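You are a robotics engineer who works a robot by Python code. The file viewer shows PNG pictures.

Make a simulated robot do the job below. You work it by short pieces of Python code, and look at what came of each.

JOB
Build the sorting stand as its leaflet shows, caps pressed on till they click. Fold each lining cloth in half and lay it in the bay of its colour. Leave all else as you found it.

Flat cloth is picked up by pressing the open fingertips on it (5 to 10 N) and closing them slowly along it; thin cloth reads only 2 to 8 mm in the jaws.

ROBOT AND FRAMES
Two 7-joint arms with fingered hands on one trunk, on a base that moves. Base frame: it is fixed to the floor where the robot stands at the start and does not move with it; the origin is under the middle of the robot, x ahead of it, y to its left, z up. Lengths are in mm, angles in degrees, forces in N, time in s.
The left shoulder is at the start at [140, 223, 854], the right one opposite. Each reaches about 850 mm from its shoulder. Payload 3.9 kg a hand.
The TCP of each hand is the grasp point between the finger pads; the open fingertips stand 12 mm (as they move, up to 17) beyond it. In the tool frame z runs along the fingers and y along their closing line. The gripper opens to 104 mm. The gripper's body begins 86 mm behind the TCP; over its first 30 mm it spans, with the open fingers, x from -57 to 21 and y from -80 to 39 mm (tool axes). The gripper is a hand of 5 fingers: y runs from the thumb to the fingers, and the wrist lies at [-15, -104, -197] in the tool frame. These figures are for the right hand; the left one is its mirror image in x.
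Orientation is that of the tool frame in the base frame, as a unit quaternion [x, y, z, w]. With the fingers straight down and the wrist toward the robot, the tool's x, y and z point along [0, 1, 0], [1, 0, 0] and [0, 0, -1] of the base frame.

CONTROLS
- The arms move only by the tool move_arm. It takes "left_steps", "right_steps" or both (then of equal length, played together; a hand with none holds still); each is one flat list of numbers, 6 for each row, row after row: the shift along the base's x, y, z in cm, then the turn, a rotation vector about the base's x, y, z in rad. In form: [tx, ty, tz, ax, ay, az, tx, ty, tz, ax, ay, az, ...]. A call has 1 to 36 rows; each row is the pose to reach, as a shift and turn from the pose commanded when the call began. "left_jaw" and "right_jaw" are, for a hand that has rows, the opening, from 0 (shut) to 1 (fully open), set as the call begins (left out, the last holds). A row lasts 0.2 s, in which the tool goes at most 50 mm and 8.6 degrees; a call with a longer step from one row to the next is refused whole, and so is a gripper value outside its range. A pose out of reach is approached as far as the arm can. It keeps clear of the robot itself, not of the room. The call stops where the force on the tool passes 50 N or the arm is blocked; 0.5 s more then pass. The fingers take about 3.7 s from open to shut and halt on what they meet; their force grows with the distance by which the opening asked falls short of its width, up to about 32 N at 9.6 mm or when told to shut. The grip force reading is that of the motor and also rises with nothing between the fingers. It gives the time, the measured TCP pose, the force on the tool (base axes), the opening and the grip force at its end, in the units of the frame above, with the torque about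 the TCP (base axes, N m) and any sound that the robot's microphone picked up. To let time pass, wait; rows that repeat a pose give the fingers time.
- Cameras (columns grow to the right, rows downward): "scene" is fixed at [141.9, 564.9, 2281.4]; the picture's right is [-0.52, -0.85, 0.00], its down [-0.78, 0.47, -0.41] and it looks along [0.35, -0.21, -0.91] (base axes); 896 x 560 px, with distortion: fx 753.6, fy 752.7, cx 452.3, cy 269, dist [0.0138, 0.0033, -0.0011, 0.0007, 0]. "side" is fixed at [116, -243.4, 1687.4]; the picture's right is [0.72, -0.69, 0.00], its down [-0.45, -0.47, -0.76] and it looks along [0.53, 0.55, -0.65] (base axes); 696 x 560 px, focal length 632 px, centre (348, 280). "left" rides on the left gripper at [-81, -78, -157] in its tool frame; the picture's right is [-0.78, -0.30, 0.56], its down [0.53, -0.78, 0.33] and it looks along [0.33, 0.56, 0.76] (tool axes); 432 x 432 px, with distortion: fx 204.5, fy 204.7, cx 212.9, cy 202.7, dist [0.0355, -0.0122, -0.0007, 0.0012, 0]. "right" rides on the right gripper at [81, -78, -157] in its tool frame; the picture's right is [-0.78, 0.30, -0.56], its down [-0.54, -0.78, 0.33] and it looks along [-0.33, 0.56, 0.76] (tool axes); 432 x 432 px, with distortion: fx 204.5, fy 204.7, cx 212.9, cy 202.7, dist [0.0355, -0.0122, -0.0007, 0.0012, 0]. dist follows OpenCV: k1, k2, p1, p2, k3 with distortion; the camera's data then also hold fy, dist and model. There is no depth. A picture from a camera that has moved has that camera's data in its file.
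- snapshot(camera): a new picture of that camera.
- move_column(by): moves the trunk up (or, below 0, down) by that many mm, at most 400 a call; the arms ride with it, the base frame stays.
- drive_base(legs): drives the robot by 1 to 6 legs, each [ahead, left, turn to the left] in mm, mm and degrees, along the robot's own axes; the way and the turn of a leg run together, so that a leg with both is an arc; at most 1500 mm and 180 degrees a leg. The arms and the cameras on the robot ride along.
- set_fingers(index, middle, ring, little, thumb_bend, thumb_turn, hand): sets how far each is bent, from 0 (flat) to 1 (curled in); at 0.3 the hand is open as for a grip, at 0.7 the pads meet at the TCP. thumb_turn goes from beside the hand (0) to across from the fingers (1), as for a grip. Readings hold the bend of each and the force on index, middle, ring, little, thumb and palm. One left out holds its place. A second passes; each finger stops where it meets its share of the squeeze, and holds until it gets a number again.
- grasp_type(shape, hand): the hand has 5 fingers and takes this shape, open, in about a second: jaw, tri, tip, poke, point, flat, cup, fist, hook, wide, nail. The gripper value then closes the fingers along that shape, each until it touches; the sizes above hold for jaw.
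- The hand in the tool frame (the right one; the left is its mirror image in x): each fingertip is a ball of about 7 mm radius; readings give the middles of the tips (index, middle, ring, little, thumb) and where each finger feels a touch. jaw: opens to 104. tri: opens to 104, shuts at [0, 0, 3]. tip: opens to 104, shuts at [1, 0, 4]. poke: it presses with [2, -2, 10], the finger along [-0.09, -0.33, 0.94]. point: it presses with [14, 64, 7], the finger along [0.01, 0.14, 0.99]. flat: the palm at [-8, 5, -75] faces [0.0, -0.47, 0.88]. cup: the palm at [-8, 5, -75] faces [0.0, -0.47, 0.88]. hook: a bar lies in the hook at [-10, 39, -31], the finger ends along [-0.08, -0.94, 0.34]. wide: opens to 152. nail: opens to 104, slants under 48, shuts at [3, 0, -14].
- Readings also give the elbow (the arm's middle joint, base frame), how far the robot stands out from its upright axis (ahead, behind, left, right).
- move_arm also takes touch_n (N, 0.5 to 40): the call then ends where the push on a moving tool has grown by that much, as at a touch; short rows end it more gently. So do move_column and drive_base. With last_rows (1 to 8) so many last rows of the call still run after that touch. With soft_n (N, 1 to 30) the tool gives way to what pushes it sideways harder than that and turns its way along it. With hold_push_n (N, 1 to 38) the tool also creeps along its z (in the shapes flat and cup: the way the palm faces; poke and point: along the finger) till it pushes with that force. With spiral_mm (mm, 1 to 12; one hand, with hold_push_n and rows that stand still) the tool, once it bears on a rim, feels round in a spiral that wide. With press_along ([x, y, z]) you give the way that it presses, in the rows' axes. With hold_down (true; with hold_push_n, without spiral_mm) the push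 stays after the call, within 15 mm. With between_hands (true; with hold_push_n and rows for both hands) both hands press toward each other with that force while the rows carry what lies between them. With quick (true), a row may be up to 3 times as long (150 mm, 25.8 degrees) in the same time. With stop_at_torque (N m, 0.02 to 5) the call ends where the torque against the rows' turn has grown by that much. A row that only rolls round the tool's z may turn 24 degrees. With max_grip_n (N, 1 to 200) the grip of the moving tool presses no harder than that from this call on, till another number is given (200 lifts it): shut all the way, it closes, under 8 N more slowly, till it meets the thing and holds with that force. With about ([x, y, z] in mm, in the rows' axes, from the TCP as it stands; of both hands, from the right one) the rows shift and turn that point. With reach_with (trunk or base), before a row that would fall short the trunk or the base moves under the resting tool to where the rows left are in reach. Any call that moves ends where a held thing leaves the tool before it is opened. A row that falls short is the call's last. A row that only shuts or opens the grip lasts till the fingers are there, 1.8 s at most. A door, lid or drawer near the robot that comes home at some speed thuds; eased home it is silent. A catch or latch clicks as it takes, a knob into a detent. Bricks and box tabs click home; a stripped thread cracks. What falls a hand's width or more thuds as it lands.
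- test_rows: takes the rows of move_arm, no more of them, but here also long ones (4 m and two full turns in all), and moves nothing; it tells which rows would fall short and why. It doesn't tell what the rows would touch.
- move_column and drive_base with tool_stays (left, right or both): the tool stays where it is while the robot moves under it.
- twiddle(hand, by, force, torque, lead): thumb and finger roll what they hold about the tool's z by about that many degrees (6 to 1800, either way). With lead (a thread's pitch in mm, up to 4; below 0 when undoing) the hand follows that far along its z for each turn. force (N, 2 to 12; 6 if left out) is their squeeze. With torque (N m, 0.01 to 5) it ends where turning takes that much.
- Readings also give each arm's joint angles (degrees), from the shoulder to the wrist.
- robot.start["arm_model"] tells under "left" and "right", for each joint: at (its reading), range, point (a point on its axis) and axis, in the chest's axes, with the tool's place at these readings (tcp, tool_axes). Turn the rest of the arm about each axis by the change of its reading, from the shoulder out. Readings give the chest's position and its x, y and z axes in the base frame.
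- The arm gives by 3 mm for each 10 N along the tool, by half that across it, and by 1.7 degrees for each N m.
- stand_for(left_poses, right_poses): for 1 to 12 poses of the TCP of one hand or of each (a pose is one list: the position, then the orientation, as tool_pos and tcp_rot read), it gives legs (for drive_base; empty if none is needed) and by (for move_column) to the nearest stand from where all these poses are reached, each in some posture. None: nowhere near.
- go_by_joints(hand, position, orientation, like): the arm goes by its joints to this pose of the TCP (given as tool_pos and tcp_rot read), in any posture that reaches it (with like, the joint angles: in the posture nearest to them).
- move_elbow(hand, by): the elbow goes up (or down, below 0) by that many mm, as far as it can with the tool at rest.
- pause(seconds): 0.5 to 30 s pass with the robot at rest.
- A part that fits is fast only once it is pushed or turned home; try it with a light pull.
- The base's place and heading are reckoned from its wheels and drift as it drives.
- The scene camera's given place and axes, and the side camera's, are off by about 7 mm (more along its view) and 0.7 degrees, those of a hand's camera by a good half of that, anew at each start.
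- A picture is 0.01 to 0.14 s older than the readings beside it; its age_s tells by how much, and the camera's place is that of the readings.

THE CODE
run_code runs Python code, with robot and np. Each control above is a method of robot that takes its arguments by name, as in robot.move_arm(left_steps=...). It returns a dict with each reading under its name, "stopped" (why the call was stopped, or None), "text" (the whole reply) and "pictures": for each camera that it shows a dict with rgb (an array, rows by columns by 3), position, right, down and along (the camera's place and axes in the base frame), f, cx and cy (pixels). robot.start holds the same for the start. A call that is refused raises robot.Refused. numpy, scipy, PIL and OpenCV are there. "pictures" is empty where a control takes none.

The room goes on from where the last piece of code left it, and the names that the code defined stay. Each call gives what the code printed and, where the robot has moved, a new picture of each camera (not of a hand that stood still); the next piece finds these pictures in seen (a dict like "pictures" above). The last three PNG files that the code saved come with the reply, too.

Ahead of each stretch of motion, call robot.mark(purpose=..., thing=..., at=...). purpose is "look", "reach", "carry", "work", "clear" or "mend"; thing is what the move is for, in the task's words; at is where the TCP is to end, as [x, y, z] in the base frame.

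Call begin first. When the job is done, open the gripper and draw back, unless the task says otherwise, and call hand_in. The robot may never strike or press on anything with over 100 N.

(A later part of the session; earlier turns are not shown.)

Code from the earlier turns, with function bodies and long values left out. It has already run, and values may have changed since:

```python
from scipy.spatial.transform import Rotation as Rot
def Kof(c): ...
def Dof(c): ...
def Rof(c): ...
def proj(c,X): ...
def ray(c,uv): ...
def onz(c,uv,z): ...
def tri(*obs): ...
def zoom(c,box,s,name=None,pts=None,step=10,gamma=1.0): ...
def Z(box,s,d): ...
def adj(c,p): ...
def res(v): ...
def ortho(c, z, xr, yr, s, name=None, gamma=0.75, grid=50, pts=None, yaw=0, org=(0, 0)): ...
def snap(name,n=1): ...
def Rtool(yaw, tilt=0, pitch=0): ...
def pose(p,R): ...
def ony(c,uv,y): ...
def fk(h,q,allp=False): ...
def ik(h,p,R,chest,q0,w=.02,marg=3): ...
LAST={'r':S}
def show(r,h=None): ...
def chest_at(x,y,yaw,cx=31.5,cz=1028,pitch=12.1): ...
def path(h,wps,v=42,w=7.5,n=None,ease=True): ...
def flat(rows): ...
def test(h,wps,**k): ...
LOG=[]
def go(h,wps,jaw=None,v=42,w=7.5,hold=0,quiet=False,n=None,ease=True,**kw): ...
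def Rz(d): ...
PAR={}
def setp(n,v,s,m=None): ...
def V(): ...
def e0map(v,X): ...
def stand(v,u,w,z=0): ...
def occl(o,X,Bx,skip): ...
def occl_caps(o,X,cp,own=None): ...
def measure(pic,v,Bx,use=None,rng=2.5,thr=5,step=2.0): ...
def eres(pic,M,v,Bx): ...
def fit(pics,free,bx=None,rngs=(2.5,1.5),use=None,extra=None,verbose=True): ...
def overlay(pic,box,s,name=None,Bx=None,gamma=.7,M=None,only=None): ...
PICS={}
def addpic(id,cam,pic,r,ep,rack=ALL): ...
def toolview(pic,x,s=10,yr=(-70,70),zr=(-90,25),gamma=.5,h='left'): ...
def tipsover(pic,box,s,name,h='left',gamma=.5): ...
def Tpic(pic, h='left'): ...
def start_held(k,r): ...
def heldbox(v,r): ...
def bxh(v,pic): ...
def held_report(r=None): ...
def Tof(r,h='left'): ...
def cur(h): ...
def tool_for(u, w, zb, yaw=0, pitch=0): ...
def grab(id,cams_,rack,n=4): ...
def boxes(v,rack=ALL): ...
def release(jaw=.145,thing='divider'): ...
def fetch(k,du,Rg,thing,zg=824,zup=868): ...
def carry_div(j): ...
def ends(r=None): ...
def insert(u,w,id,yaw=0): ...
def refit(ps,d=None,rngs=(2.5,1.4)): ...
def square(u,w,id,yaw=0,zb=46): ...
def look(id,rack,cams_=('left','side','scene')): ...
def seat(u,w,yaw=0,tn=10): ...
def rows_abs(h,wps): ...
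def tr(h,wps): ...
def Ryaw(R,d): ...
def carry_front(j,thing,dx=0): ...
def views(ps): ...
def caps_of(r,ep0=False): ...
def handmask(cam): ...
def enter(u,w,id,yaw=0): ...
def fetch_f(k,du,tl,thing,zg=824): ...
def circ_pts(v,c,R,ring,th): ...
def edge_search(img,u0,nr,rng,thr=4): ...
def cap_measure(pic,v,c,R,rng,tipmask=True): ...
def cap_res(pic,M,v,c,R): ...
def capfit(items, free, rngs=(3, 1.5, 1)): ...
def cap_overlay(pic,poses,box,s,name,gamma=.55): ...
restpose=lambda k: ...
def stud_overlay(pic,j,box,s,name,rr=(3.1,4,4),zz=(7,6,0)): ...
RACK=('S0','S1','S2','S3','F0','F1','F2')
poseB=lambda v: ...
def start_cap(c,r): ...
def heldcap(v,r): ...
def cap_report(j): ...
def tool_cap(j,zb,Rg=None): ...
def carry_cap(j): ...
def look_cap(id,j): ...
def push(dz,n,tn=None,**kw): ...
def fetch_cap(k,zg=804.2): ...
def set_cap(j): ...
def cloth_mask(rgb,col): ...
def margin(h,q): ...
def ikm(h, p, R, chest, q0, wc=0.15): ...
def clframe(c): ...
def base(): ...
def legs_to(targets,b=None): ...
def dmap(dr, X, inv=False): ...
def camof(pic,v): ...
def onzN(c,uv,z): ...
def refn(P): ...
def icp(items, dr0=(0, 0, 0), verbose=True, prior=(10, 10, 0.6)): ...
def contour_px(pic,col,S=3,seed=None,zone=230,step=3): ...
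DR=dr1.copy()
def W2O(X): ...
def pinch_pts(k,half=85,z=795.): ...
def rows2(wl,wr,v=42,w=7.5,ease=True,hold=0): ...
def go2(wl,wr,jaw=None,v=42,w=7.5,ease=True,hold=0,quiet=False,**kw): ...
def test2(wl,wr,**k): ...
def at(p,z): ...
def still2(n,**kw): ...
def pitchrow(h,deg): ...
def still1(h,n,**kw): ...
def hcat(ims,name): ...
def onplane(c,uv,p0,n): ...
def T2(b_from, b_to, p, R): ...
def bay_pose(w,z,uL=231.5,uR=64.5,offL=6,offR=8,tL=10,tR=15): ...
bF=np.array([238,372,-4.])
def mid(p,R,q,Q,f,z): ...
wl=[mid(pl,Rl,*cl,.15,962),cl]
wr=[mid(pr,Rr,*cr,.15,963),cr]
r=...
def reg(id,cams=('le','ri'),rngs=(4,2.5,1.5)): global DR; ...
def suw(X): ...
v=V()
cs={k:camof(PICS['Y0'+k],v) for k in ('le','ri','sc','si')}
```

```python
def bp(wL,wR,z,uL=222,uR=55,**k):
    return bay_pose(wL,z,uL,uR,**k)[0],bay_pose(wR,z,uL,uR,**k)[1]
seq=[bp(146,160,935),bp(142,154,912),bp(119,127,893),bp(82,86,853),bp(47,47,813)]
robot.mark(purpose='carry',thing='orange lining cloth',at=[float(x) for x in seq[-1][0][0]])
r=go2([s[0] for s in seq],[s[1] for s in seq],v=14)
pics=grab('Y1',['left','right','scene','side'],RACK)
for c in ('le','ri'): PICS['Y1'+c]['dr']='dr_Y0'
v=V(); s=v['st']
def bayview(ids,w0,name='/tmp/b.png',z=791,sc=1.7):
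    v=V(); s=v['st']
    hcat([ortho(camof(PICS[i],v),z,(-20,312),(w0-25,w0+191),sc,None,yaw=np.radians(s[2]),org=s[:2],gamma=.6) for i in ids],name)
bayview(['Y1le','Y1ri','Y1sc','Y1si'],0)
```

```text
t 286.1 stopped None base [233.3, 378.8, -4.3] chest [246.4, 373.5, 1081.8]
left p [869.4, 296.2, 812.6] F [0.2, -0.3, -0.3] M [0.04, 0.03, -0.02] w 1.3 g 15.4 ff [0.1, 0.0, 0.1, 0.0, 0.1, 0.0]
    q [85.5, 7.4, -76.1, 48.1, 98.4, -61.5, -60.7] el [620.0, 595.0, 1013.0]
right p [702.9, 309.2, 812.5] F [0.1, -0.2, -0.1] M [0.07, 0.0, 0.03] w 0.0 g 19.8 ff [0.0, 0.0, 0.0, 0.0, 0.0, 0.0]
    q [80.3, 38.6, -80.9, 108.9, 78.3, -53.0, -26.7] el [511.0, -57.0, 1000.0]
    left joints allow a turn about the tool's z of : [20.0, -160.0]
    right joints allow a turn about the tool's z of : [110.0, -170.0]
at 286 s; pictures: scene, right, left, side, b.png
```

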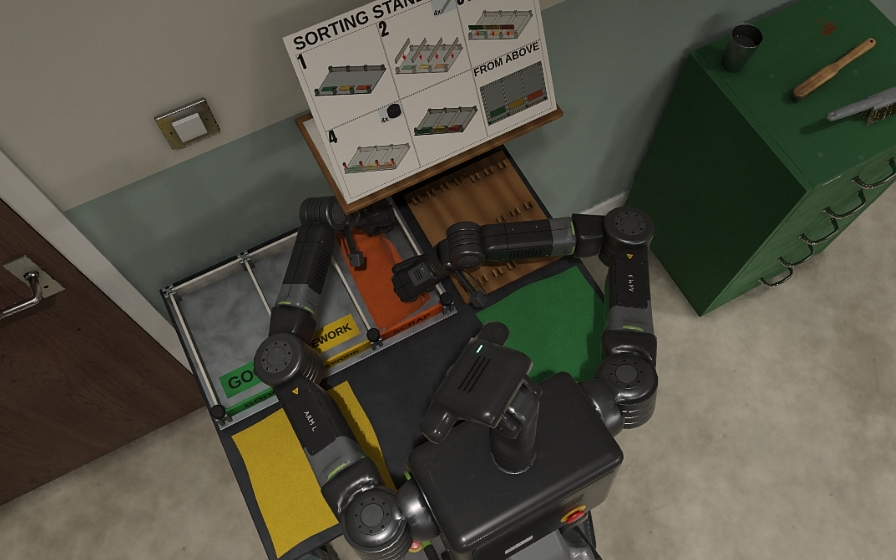

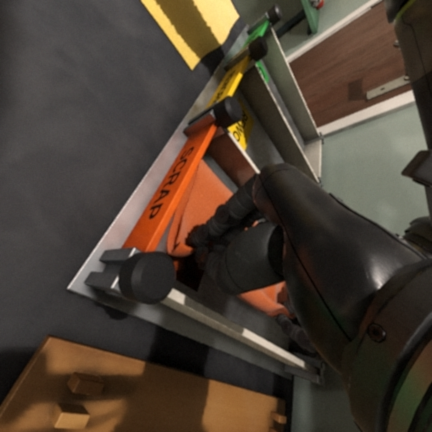

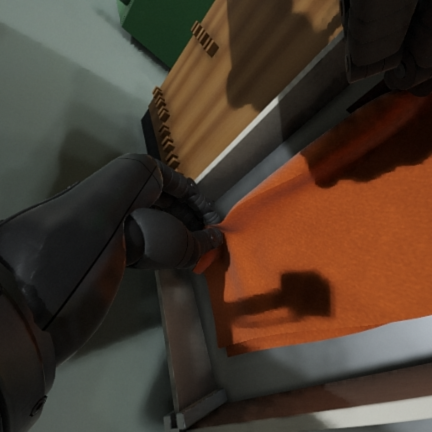

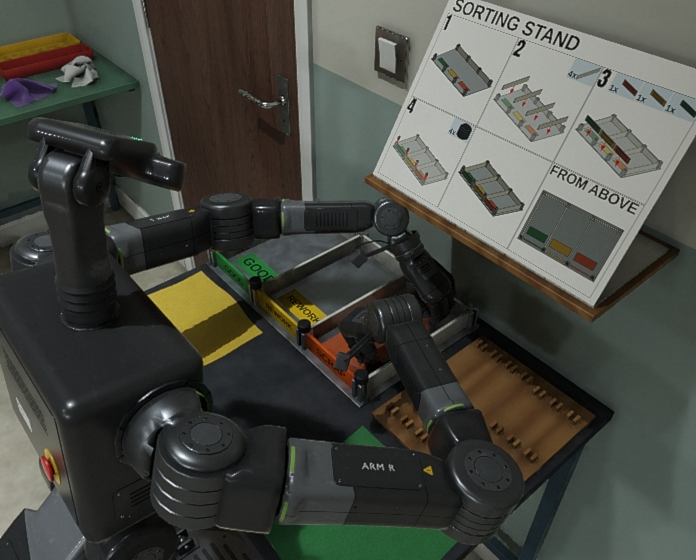

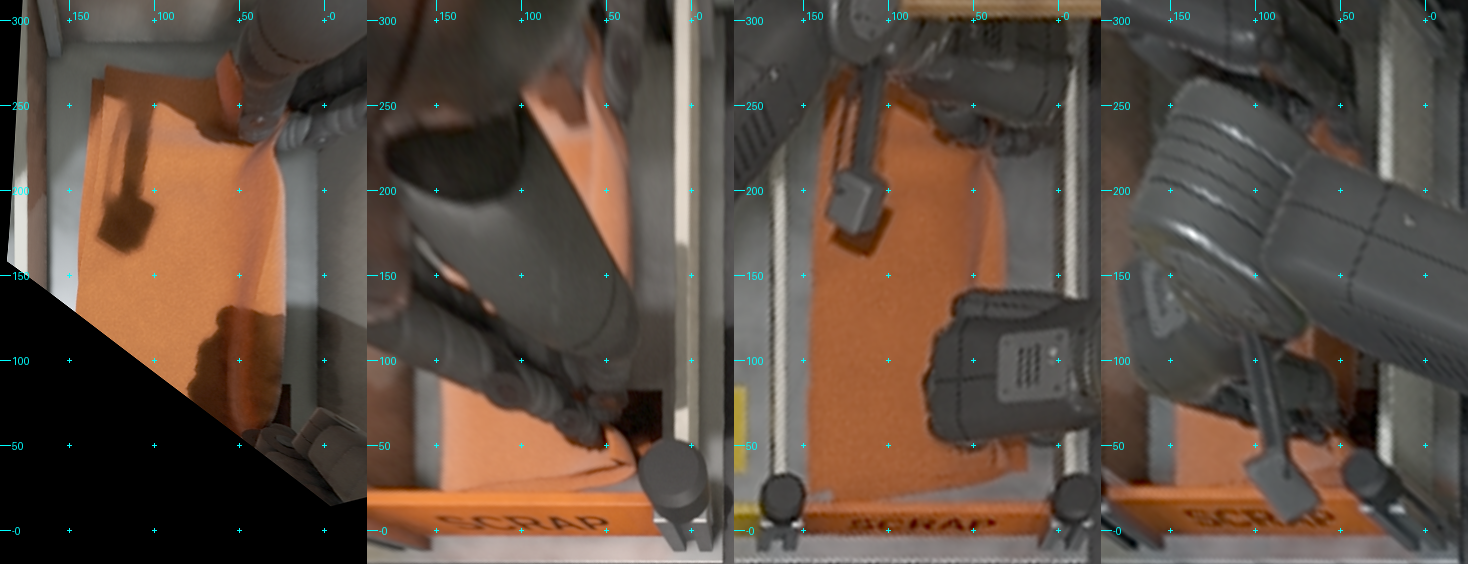

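```python
def letgo(sgn,thing,jaw=.21,up=55):
    ya=V()['st'][2]-DR[2]; e=Rz(ya)@[0,sgn,0]
    ws=np.array([2,4.5,7,9,10,10,9,7,5]); zs=np.array([0,0,1,3,8,17,31,46,up])
    A=np.zeros((len(ws),6)); A[:,:3]=(ws[:,None]*e+zs[:,None]*[0,0,1])/10
    robot.mark(purpose='clear',thing=thing,at=[float(x) for x in cur('left')[0]+A[-1,:3]*10])
    r=robot.move_arm(left_steps=flat(A),right_steps=flat(A),left_jaw=jaw,right_jaw=jaw); LOG.append(r); show(r); return r
r=letgo(-1,'orange lining cloth')
pics=grab('Y2',['left','right','scene','side'],RACK)
for c in ('le','ri'): PICS['Y2'+c]['dr']='dr_Y0'
bayview(['Y2le','Y2ri','Y2sc','Y2si'],0)
```

```text
t 288.2 stopped None base [233.3, 378.8, -4.3] chest [246.2, 373.4, 1082.2]
left p [869.0, 291.7, 867.7] F [-0.1, -0.7, -0.4] M [0.08, -0.02, 0.0] w 22.9 g 0.1 ff [0.1, 0.0, 0.0, 0.0, 0.0, 0.0]
    q [90.8, 7.5, -76.2, 49.3, 100.4, -65.0, -57.3] el [625.0, 595.0, 1044.0]
right p [702.4, 305.2, 867.3] F [0.0, -0.2, -0.5] M [0.08, -0.02, 0.01] w 21.4 g 0.0 ff [0.0, 0.0, 0.0, 0.1, 0.0, 0.0]
    q [85.3, 39.3, -77.3, 110.4, 83.7, -58.2, -25.6] el [514.0, -61.0, 1025.0]
    left joints allow a turn about the tool's z of : [20.0, -160.0]
    right joints allow a turn about the tool's z of : [160.0, -170.0]
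at 288 s; pictures: scene, right, left, side, b.png
```

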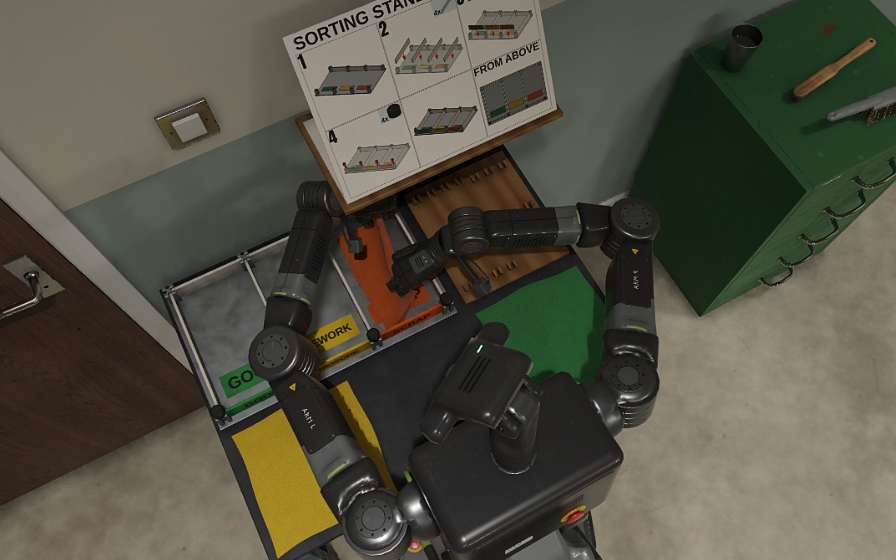

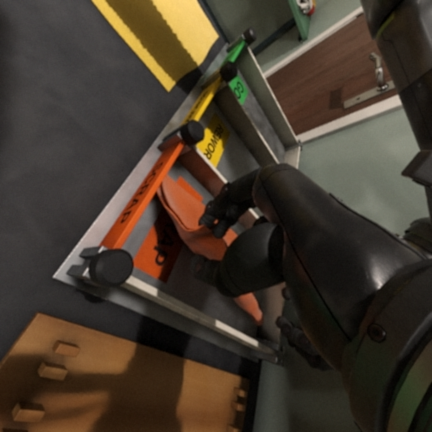

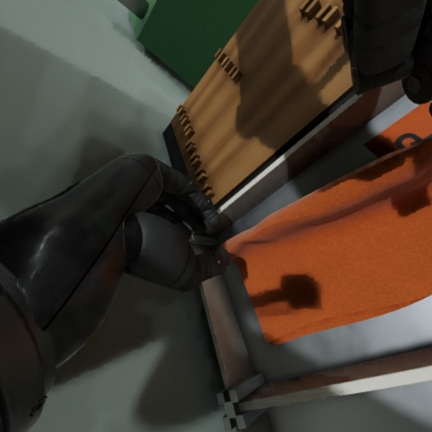

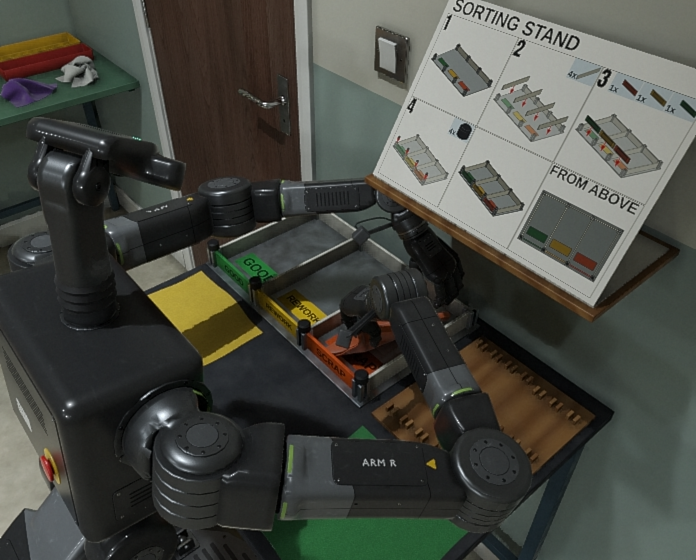

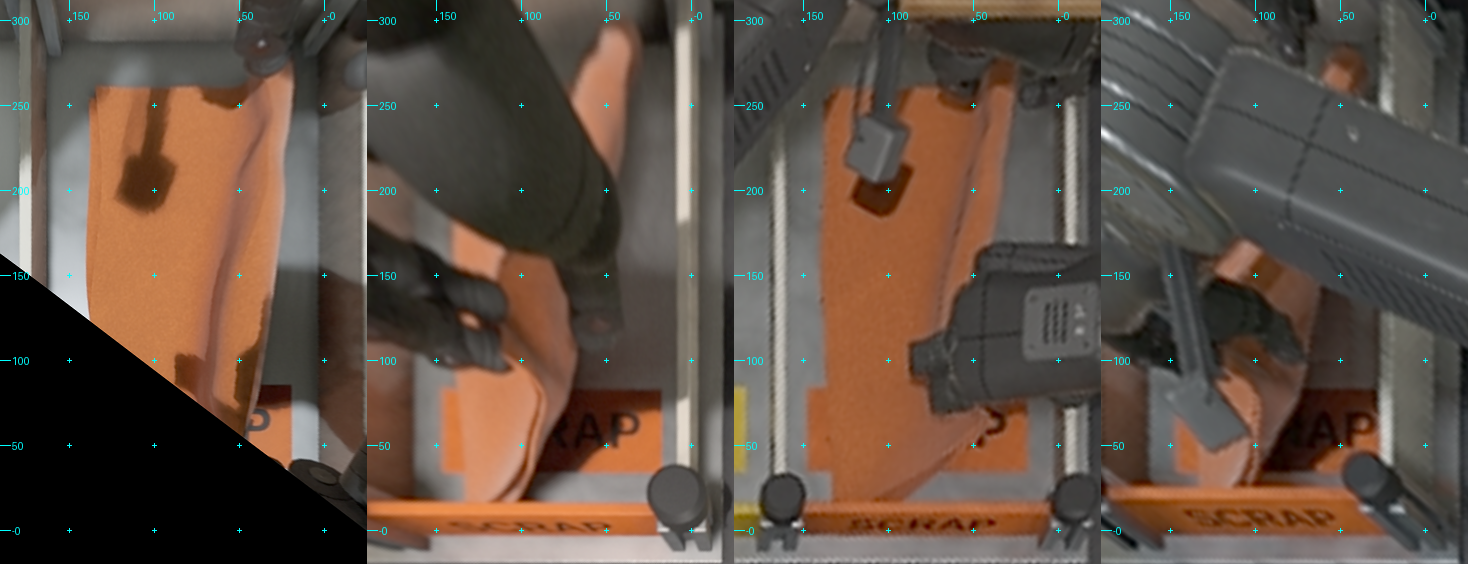

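```python
hcat([zoom(PICS['Y2ri']['pic'],(130,150,290,330),4.5,None,step=20,gamma=.55),zoom(PICS['Y2si']['pic'],(300,290,420,390),6,None,gamma=.55)],'/tmp/a.png')
hcat([zoom(PICS['Y2sc']['pic'],(350,230,450,340),7,None,gamma=.55),zoom(PICS['Y2le']['pic'],(300,60,432,260),4,None,step=20,gamma=.55)],'/tmp/b.png')
print(LAST['r']['right_fingertips'])
```

```text
[[8.5, 18.0, 3.9], [-9.6, 18.5, 4.0], [-24.7, -7.2, -54.8], [-36.9, -7.6, -62.4], [-0.2, -18.2, 3.0]]
at 288 s; pictures: a.png, b.png
```

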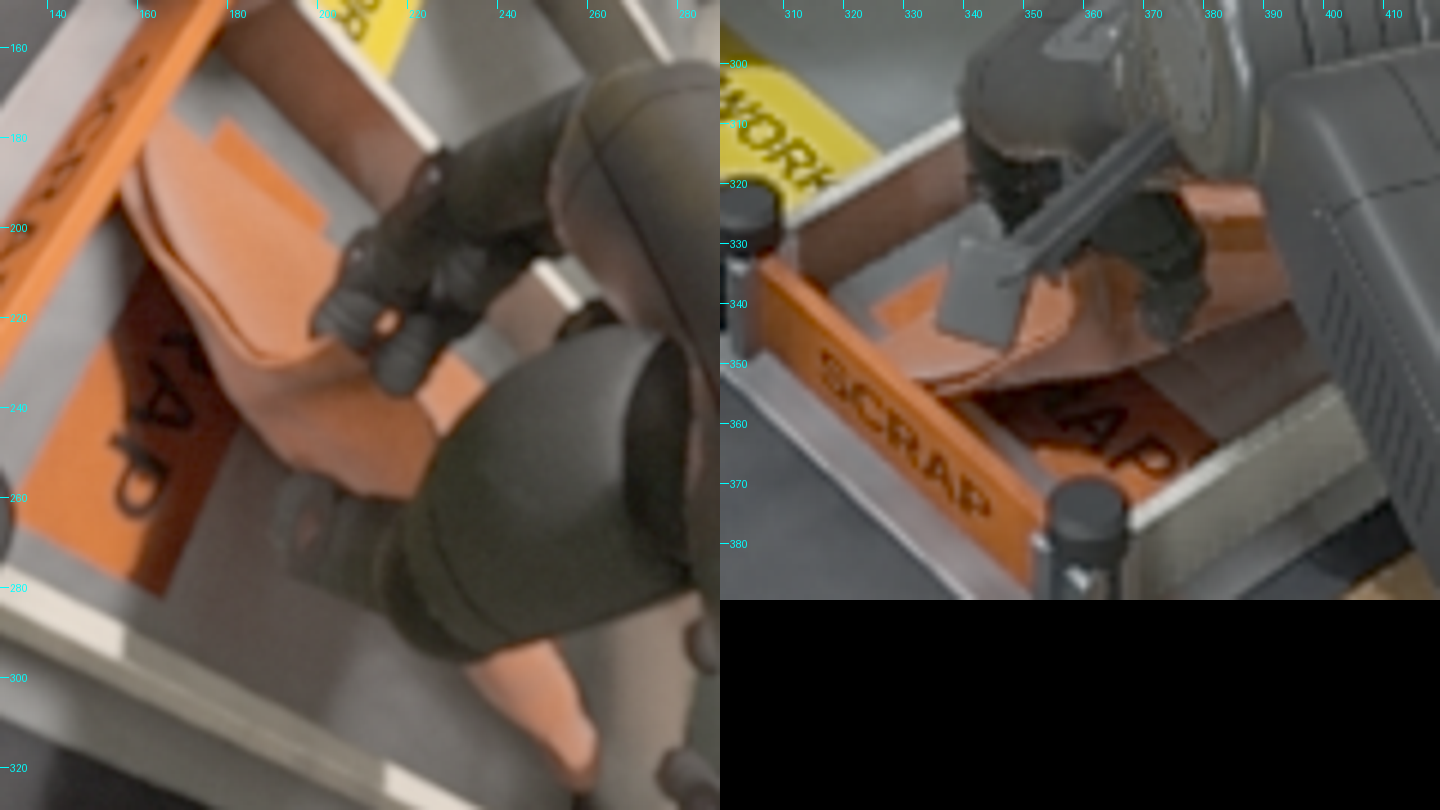

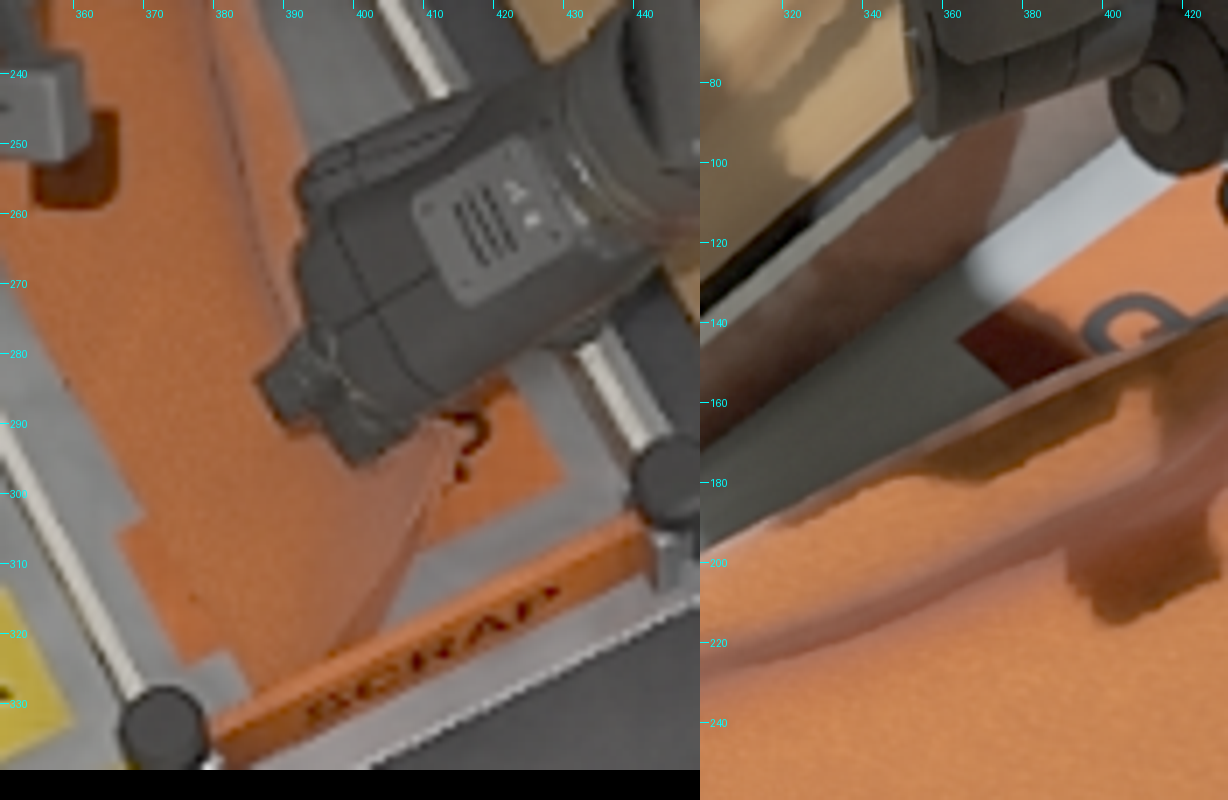

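```python
v=V(); cs={k:camof(PICS['Y2'+k],v) for k in ('le','ri','sc','si')}
p,R=cur('right'); tips=dmap(DR,p+R.apply(np.array(LAST['r']['right_fingertips'])))
print(np.round(suw(tips),1))
for k in cs: print(k,np.round(proj(cs[k],tips[[0,1,4]]),1).tolist())
for nm,o in (('bend',[('ri',(190,231)),('si',(350,348))]),('peak',[('ri',(203,225)),('si',(357,337))]),('peak3',[('ri',(190,231)),('si',(350,348)),('sc',(413,290))]),('peak4',[('ri',(203,225)),('si',(357,337)),('sc',(414,289))])):
    X,e=tri(*[(cs[k],uv) for k,uv in o]); print(nm,suw(X),e)
pp=snap('right',12); zoom(pp,(175,195,245,265),12,'/tmp/a.png',step=10,gamma=.5)
pp=snap('side',12); zoom(pp,(325,315,385,365),14,'/tmp/b.png',step=10,gamma=.5);
```

```text
[[ 47.8  67.4 861.4]
 [ 65.3  67.9 865.9]
 [ 64.7  42.1 926.6]
 [ 74.5  41.7 937.1]
 [ 55.9  31.2 864.4]]
le [[491.7, 85.2], [449.1, 110.1], [408.7, 63.3]]
ri [[203.4, 222.3], [217.8, 230.9], [198.4, 261.0]]
sc [[405.5, 290.3], [401.3, 282.6], [419.4, 278.8]]
si [[356.5, 335.0], [363.6, 328.8], [373.0, 342.7]]
bend [ -8.43  16.93 915.52] [array([-13.8,  -0.9]), array([ 1.5, -4. ])]
peak [ 39.64  57.02 871.41] [array([-1.4,  0.5]), array([-0. , -0.7])]
peak3 [ 35.01  54.4  856.27] [array([-3.9, -4. ]), array([ 5.8, -3.9]), array([1.1, 3.6])]
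peak4 [ 35.89  53.28 876.83] [array([-1.2,  1. ]), array([-0.2, -0.7]), array([-0. ,  0.1])]
at 288 s; pictures: a.png, b.png
```

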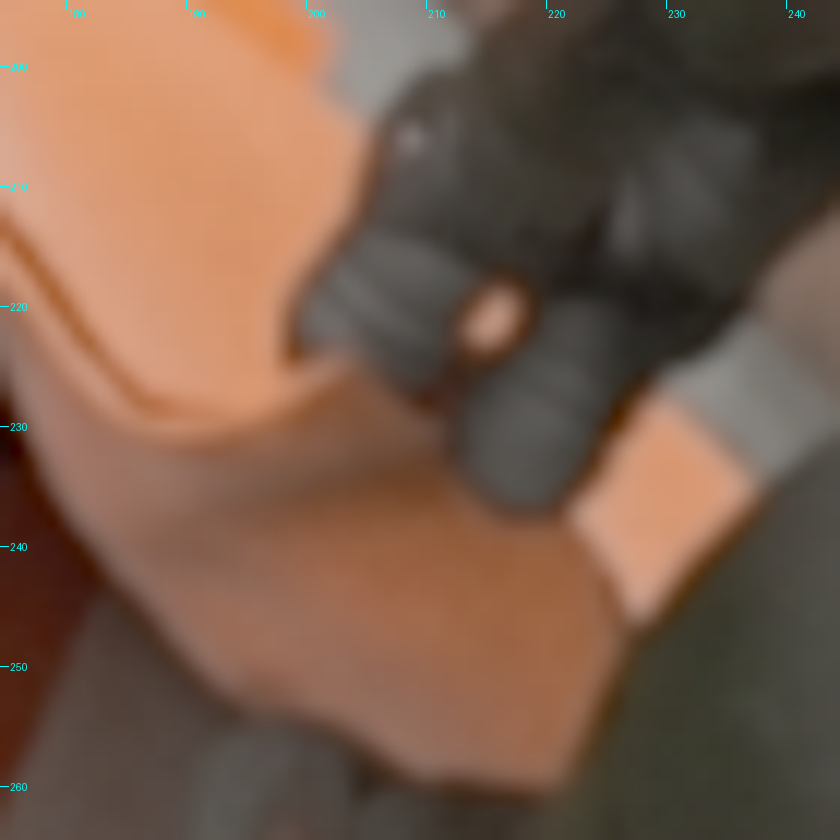

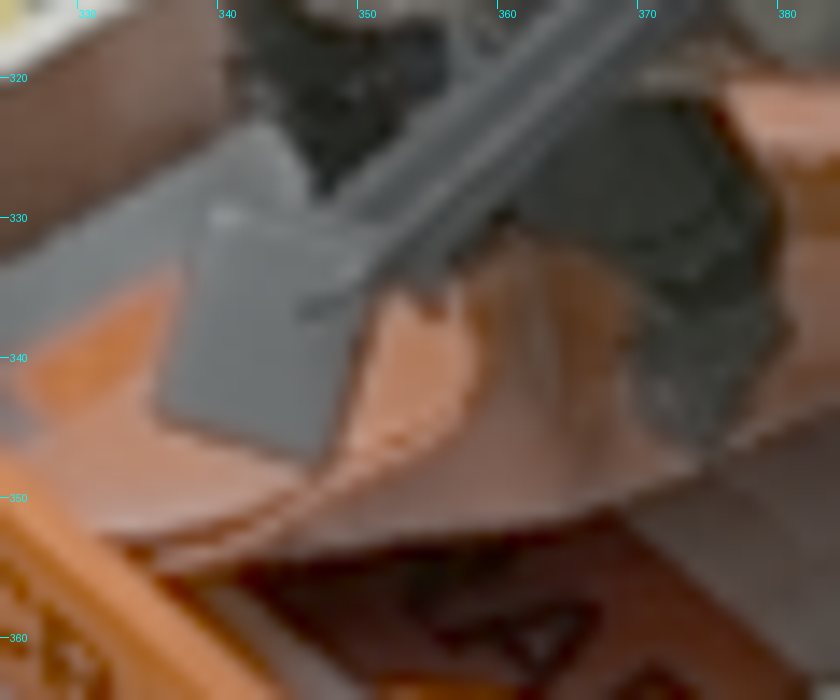

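```python
print(LAST['r']['right_bend'])
robot.mark(purpose='mend',thing='orange lining cloth',at=[float(x) for x in cur('right')[0]])
r=robot.set_fingers(middle=.77,thumb_bend=.48,hand='right'); show(r,'right'); print(r['right_fingertips'],r['right_bend'])
pics=grab('Y3',['left','right','scene','side'],RACK)
for c in ('le','ri'): PICS['Y3'+c]['dr']='dr_Y0'
bayview(['Y3le','Y3ri','Y3sc','Y3si'],0)
hcat([zoom(PICS['Y3ri']['pic'],(130,150,290,330),4.5,None,step=20,gamma=.55),zoom(PICS['Y3si']['pic'],(300,290,420,390),6,None,gamma=.55)],'/tmp/a.png')
```

```text
[0.62, 0.62, 0.95, 0.96, 0.62, 1.0]
t 289.5 stopped None base [233.3, 378.8, -4.3] chest [246.3, 373.4, 1082.3]
right p [702.8, 304.9, 868.0] F [0.0, -0.3, -0.4] M [0.08, 0.0, 0.02] w 40.0 g 0.1 ff [0.1, 0.1, 0.0, 0.0, 0.0, 0.1]
    q [85.4, 39.3, -77.3, 110.4, 83.8, -58.3, -25.7] el [514.0, -61.0, 1026.0]
    left_mean force : [-0.05, -0.74, -0.38]
    right_mean force : [-0.12, -0.3, -0.4]
[[8.5, 18.0, 3.9], [-9.9, -5.1, -9.7], [-24.7, -7.2, -54.8], [-36.9, -7.6, -62.4], [-2.3, -36.2, 3.3]] [0.62, 0.77, 0.95, 0.96, 0.58, 1.0]
at 290 s; pictures: scene, right, side, b.png, a.png
```

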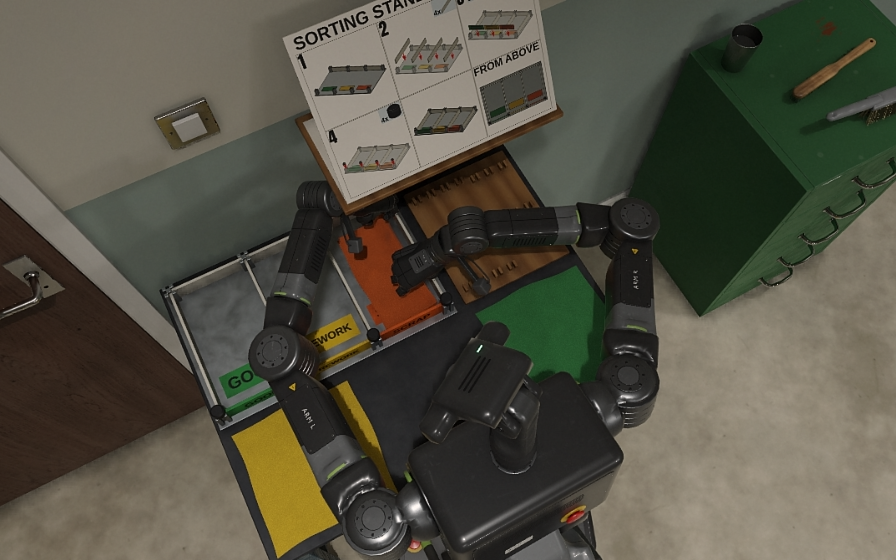

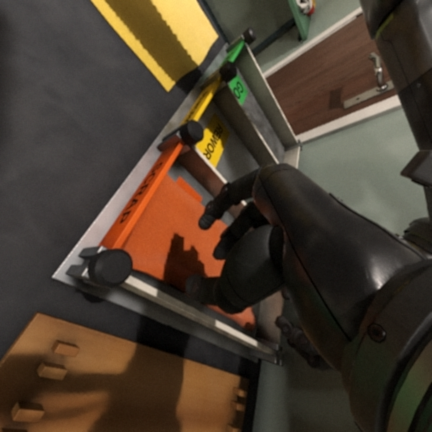

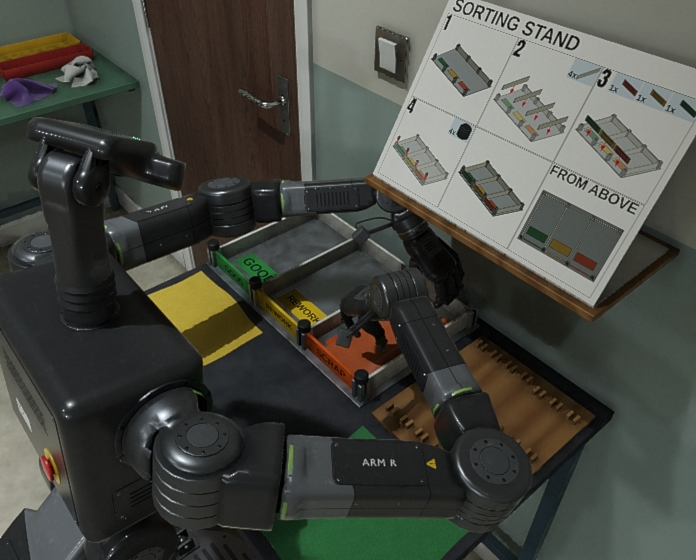

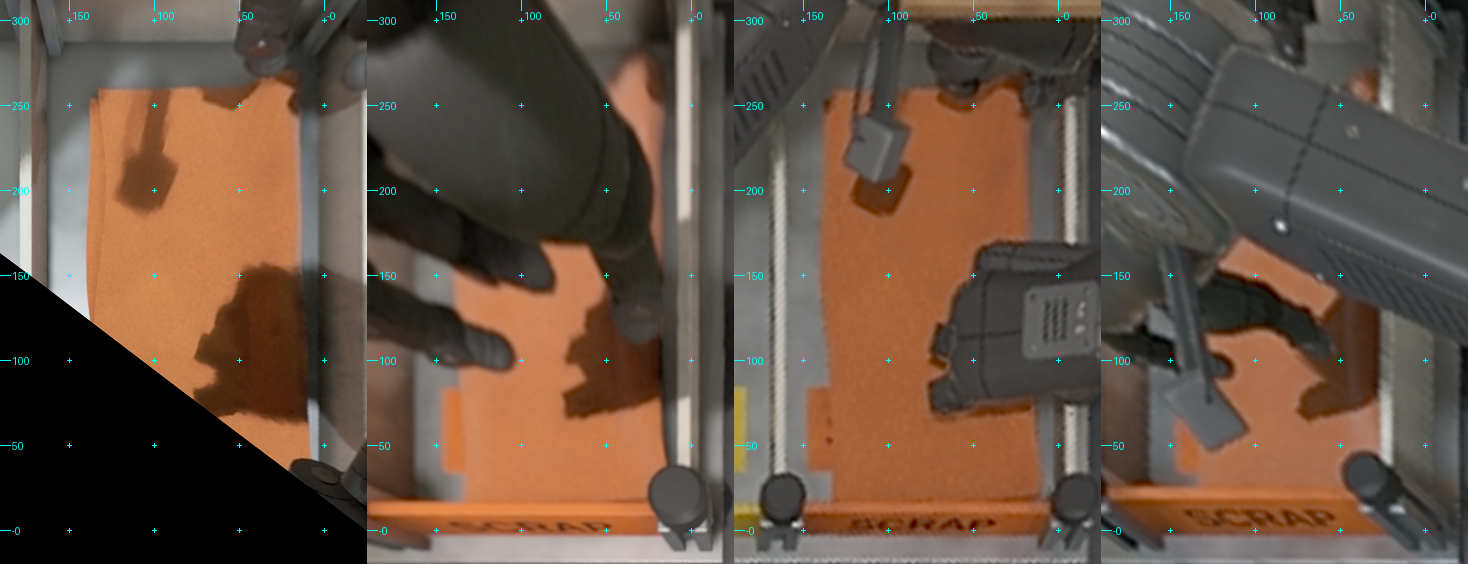

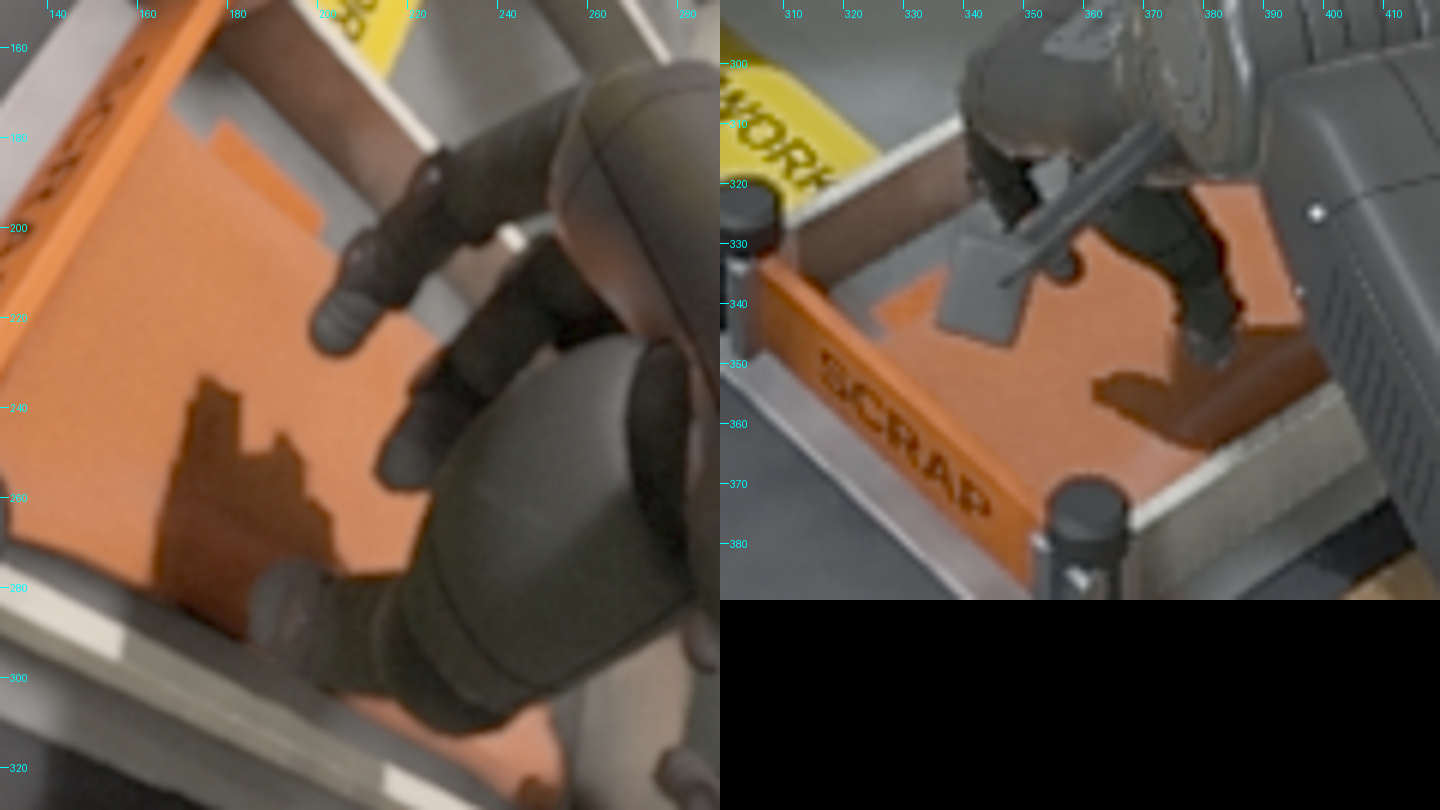

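```python
pL,pR,a=pinch_pts('g',half=84); d=np.array([np.cos(np.radians(a)),np.sin(np.radians(a))])
bG=np.r_[(pL+pR)[:2]/2-410*d,a]; print(bG,pL,pR)
b0=base()
cl=T2(bG,b0,at(pL,880),Rtool(a-90,4)); cr=T2(bG,b0,at(pR,885),Rtool(a+90)); print(cl[0],cr[0])
pl,Rl=cur('left'); pr,Rr=cur('right')
wl=[mid(pl,Rl,*cl,.5,869),cl]; wr=[mid(pr,Rr,*cr,.3,884),cr]
robot.mark(purpose='reach',thing='green lining cloth',at=[float(x) for x in pL])
r=robot.grasp_type(shape='jaw',hand='right'); LAST['r']=r
r=go2(wl,wr,jaw=.6,v=32)
if not r['stopped']:
    r=robot.drive_base(legs=legs_to([bG])); show(r)
pics=grab('Y4',['left','right','scene','side'],RACK)
DR=icp([('Y4le','g'),('Y4ri','g')],dr0=DR); icp([('Y4le','g')],dr0=DR); icp([('Y4ri','g')],dr0=DR)
bayview(['Y4sc','Y4si'],0,sc=2.2)
```

```text
[ 60.19 138.67  -5.43] [551.97  91.92 795.  ] [384.73 107.82 795.  ]
[725.91 341.76 880.  ] [558.38 354.36 885.  ]
t 292.2 stopped None base [233.3, 378.8, -4.3] chest [245.9, 374.2, 1081.4]
left p [726.2, 342.1, 880.2] F [0.2, -0.3, -0.3] M [0.02, 0.02, -0.02] w 60.6 g 0.1 ff [0.1, 0.0, 0.1, 0.1, 0.1, 0.0]
    q [89.6, 29.2, -78.3, 94.3, 97.3, -63.5, -30.2] el [601.0, 716.0, 1039.0]
right p [558.2, 355.1, 885.3] F [-0.2, 0.2, 0.2] M [-0.01, -0.05, -0.02] w 62.6 g 0.0 ff [0.0, 0.0, 0.0, 0.1, 0.1, 0.0]
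    q [88.1, 36.2, -78.3, 128.0, 86.9, -62.5, 1.1] el [528.0, -47.0, 1035.0]
    left joints allow a turn about the tool's z of : [140.0, -100.0]
    right joints allow a turn about the tool's z of : [140.0, -190.0]
t 294.7 stopped None base [63.3, 133.5, -5.3] chest [73.3, 130.9, 1081.4]
left p [552.4, 87.5, 880.7] F [0.4, -0.4, 0.0] M [0.07, 0.06, -0.05] w 60.6 g 0.1 ff [0.1, 0.0, 0.0, 0.0, 0.1, 0.0]
    q [89.6, 29.2, -78.3, 94.3, 97.4, -63.6, -30.3] el [437.0, 465.0, 1039.0]
right p [385.1, 104.3, 885.1] F [-0.1, -0.3, -0.2] M [0.08, -0.02, -0.02] w 62.6 g 0.1 ff [0.1, 0.1, 0.0, 0.1, 0.0, 0.0]
    q [88.0, 36.3, -78.3, 128.1, 86.9, -62.4, 1.1] el [345.0, -297.0, 1034.0]
[('Y4le', 'g'), ('Y4ri', 'g')] dr [-2.82  0.38  0.  ] [(472, 609, 0.27), (577, 868, 0.51)]
[('Y4le', 'g')] dr [-2.73  0.03 -0.01] [(474, 609, 0.28)]
[('Y4ri', 'g')] dr [-3.98  1.44  0.21] [(579, 868, 0.29)]
at 295 s; pictures: scene, right, left, side, b.png
```

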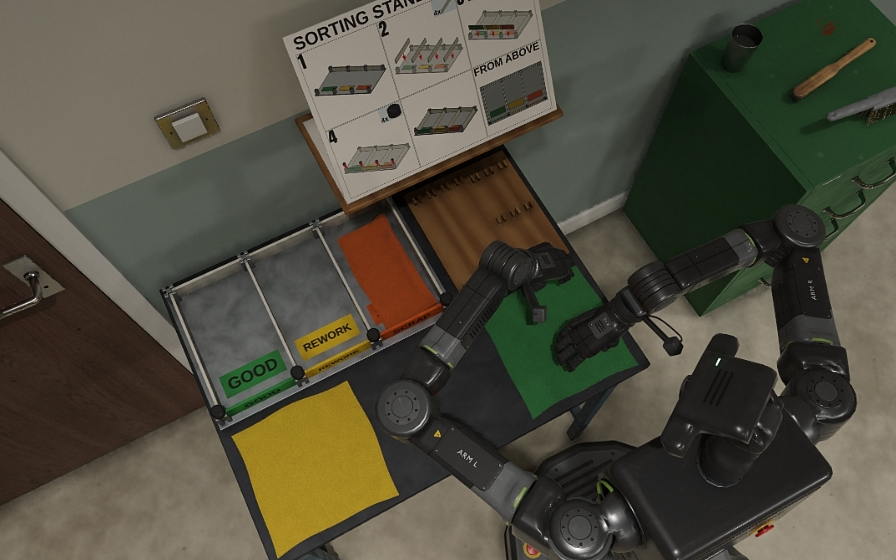

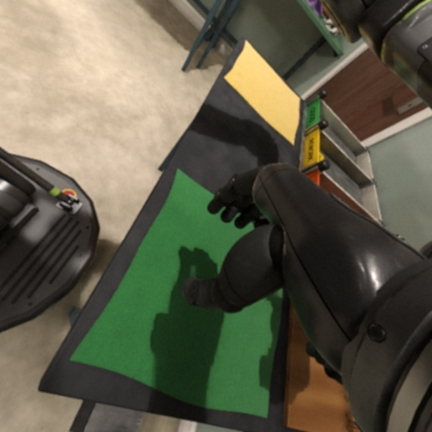

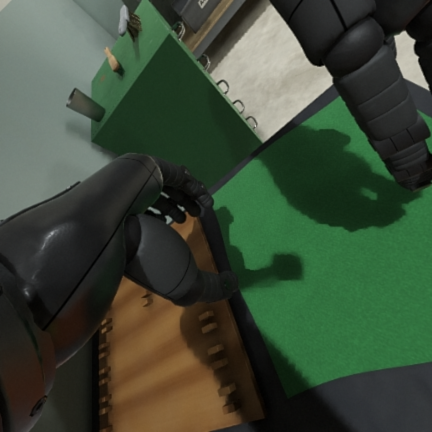

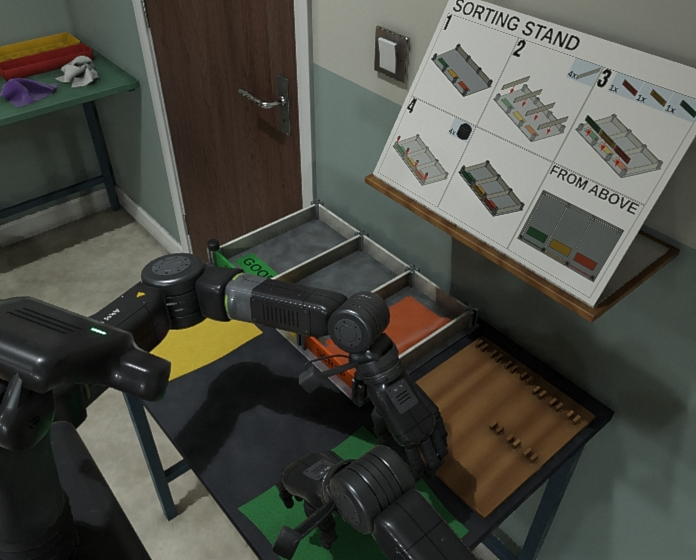

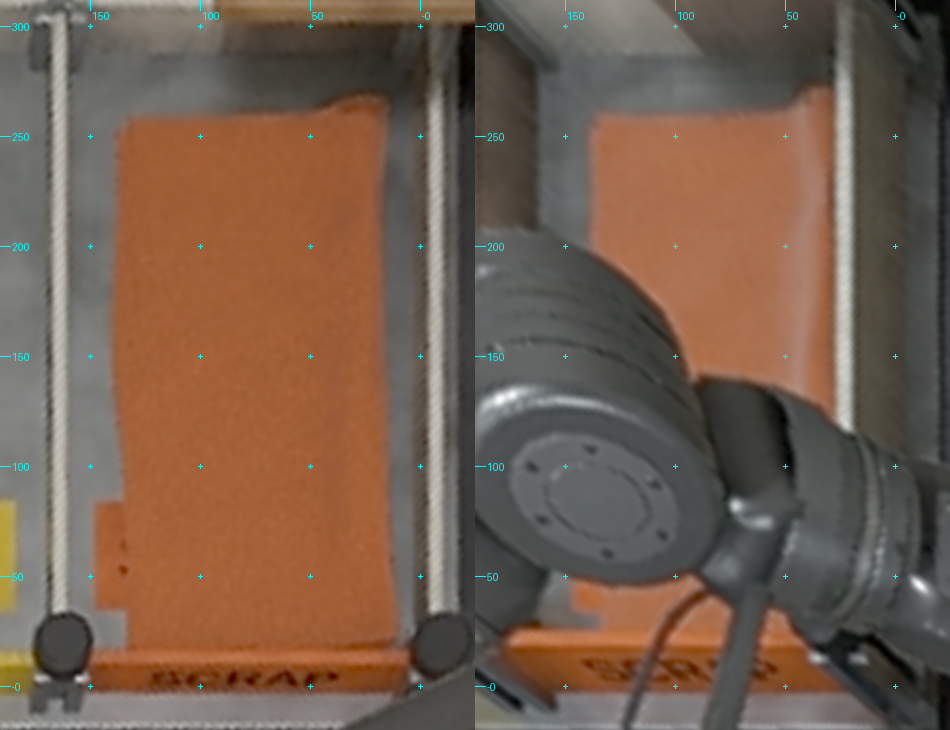

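```python
pL,pR,a=pinch_pts('g',half=83)
def balance(r,base_):
    out={}
    for h in ('left','right'):
        F=np.array(r[h+'_contact_force'])-base_[h][0]; M=np.array(r[h+'_moment'])-base_[h][1]
        R=Rot.from_quat(r[h+'_tcp_rot']); Ft=R.inv().apply(F); Mt=R.inv().apply(M)
        # contact at tool z=+11: Mx = y*Fz - z*Fy
        y=(Mt[0]*1000+11*Ft[1])/Ft[2]; out[h]=y
        print(h,'push',round(-Ft[2],1),'centre of push along tool y',round(y,1),'tips',r[h+'_fingertips'])
    return out
def zero(r): return {h:(np.array(r[h+'_contact_force']),np.array(r[h+'_moment'])) for h in ('left','right')}
robot.mark(purpose='reach',thing='green lining cloth',at=[float(x) for x in pL])
r=go2([(at(pL,830),Rtool(a-90,0,-.3)),(at(pL,798),None)],[(at(pR,832),Rtool(a+90,0,-.3)),(at(pR,798),None)],v=20)
Z=zero(r)
robot.mark(purpose='work',thing='green lining cloth',at=[float(x) for x in pL])
r=still2(5,hold_push_n=8); balance(r,Z)
```

```text
t 296.4 stopped None base [63.2, 133.4, -5.3] chest [73.7, 131.3, 1081.4]
left p [553.6, 93.6, 797.0] F [0.1, -0.5, -0.1] M [0.07, 0.01, -0.03] w 60.6 g 0.1 ff [0.0, 0.0, 0.1, 0.1, 0.0, 0.0]
    q [80.7, 28.4, -80.0, 89.3, 95.7, -60.0, -36.0] el [429.0, 462.0, 993.0]
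right p [388.3, 109.3, 797.7] F [-0.1, 0.0, 0.1] M [0.01, -0.02, -0.01] w 62.6 g 0.2 ff [0.0, 0.1, 0.1, 0.0, 0.0, 0.0]
    q [77.7, 35.9, -85.2, 125.0, 74.2, -56.5, -2.2] el [334.0, -293.0, 984.0]
    left joints allow a turn about the tool's z of : [140.0, -110.0]
    right joints allow a turn about the tool's z of : [140.0, -190.0]
t 298.0 stopped None base [63.2, 133.4, -5.3] chest [71.9, 131.7, 1081.5]
left p [553.8, 93.6, 791.9] F [-0.6, 0.8, 9.6] M [-0.01, 0.05, -0.05] w 61.6 g 0.0 ff [0.0, 0.1, 0.0, 0.1, 0.1, 0.0]
    q [79.8, 28.4, -79.8, 88.7, 95.5, -59.4, -36.9] el [427.0, 462.0, 989.0]
right p [388.5, 110.2, 792.1] F [-0.1, -0.2, 9.5] M [0.06, -0.08, -0.02] w 61.8 g 0.0 ff [0.0, 0.0, 0.0, 0.0, 0.0, 0.0]
    q [76.8, 36.0, -85.4, 124.5, 73.4, -55.5, -2.9] el [332.0, -294.0, 980.0]
    left_mean force : [-0.02, 0.2, 5.34]
    right_mean force : [0.14, -0.1, 5.95]
    left joints allow a turn about the tool's z of : [140.0, -110.0]
    right joints allow a turn about the tool's z of : [140.0, -190.0]
left push 9.7 centre of push along tool y 9.9 tips [[-5.6, 36.9, 3.6], [10.5, 37.1, 4.1], [27.8, 38.6, -0.2], [42.9, 39.4, -13.2], [-0.2, -39.5, 2.5]]
right push 9.4 centre of push along tool y 6.0 tips [[5.6, 37.9, 3.9], [-10.6, 37.9, 3.0], [-26.9, 38.7, 0.4], [-41.8, 40.6, -13.6], [0.3, -40.1, 2.4]]
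at 298 s; pictures: scene, right, left, side
```

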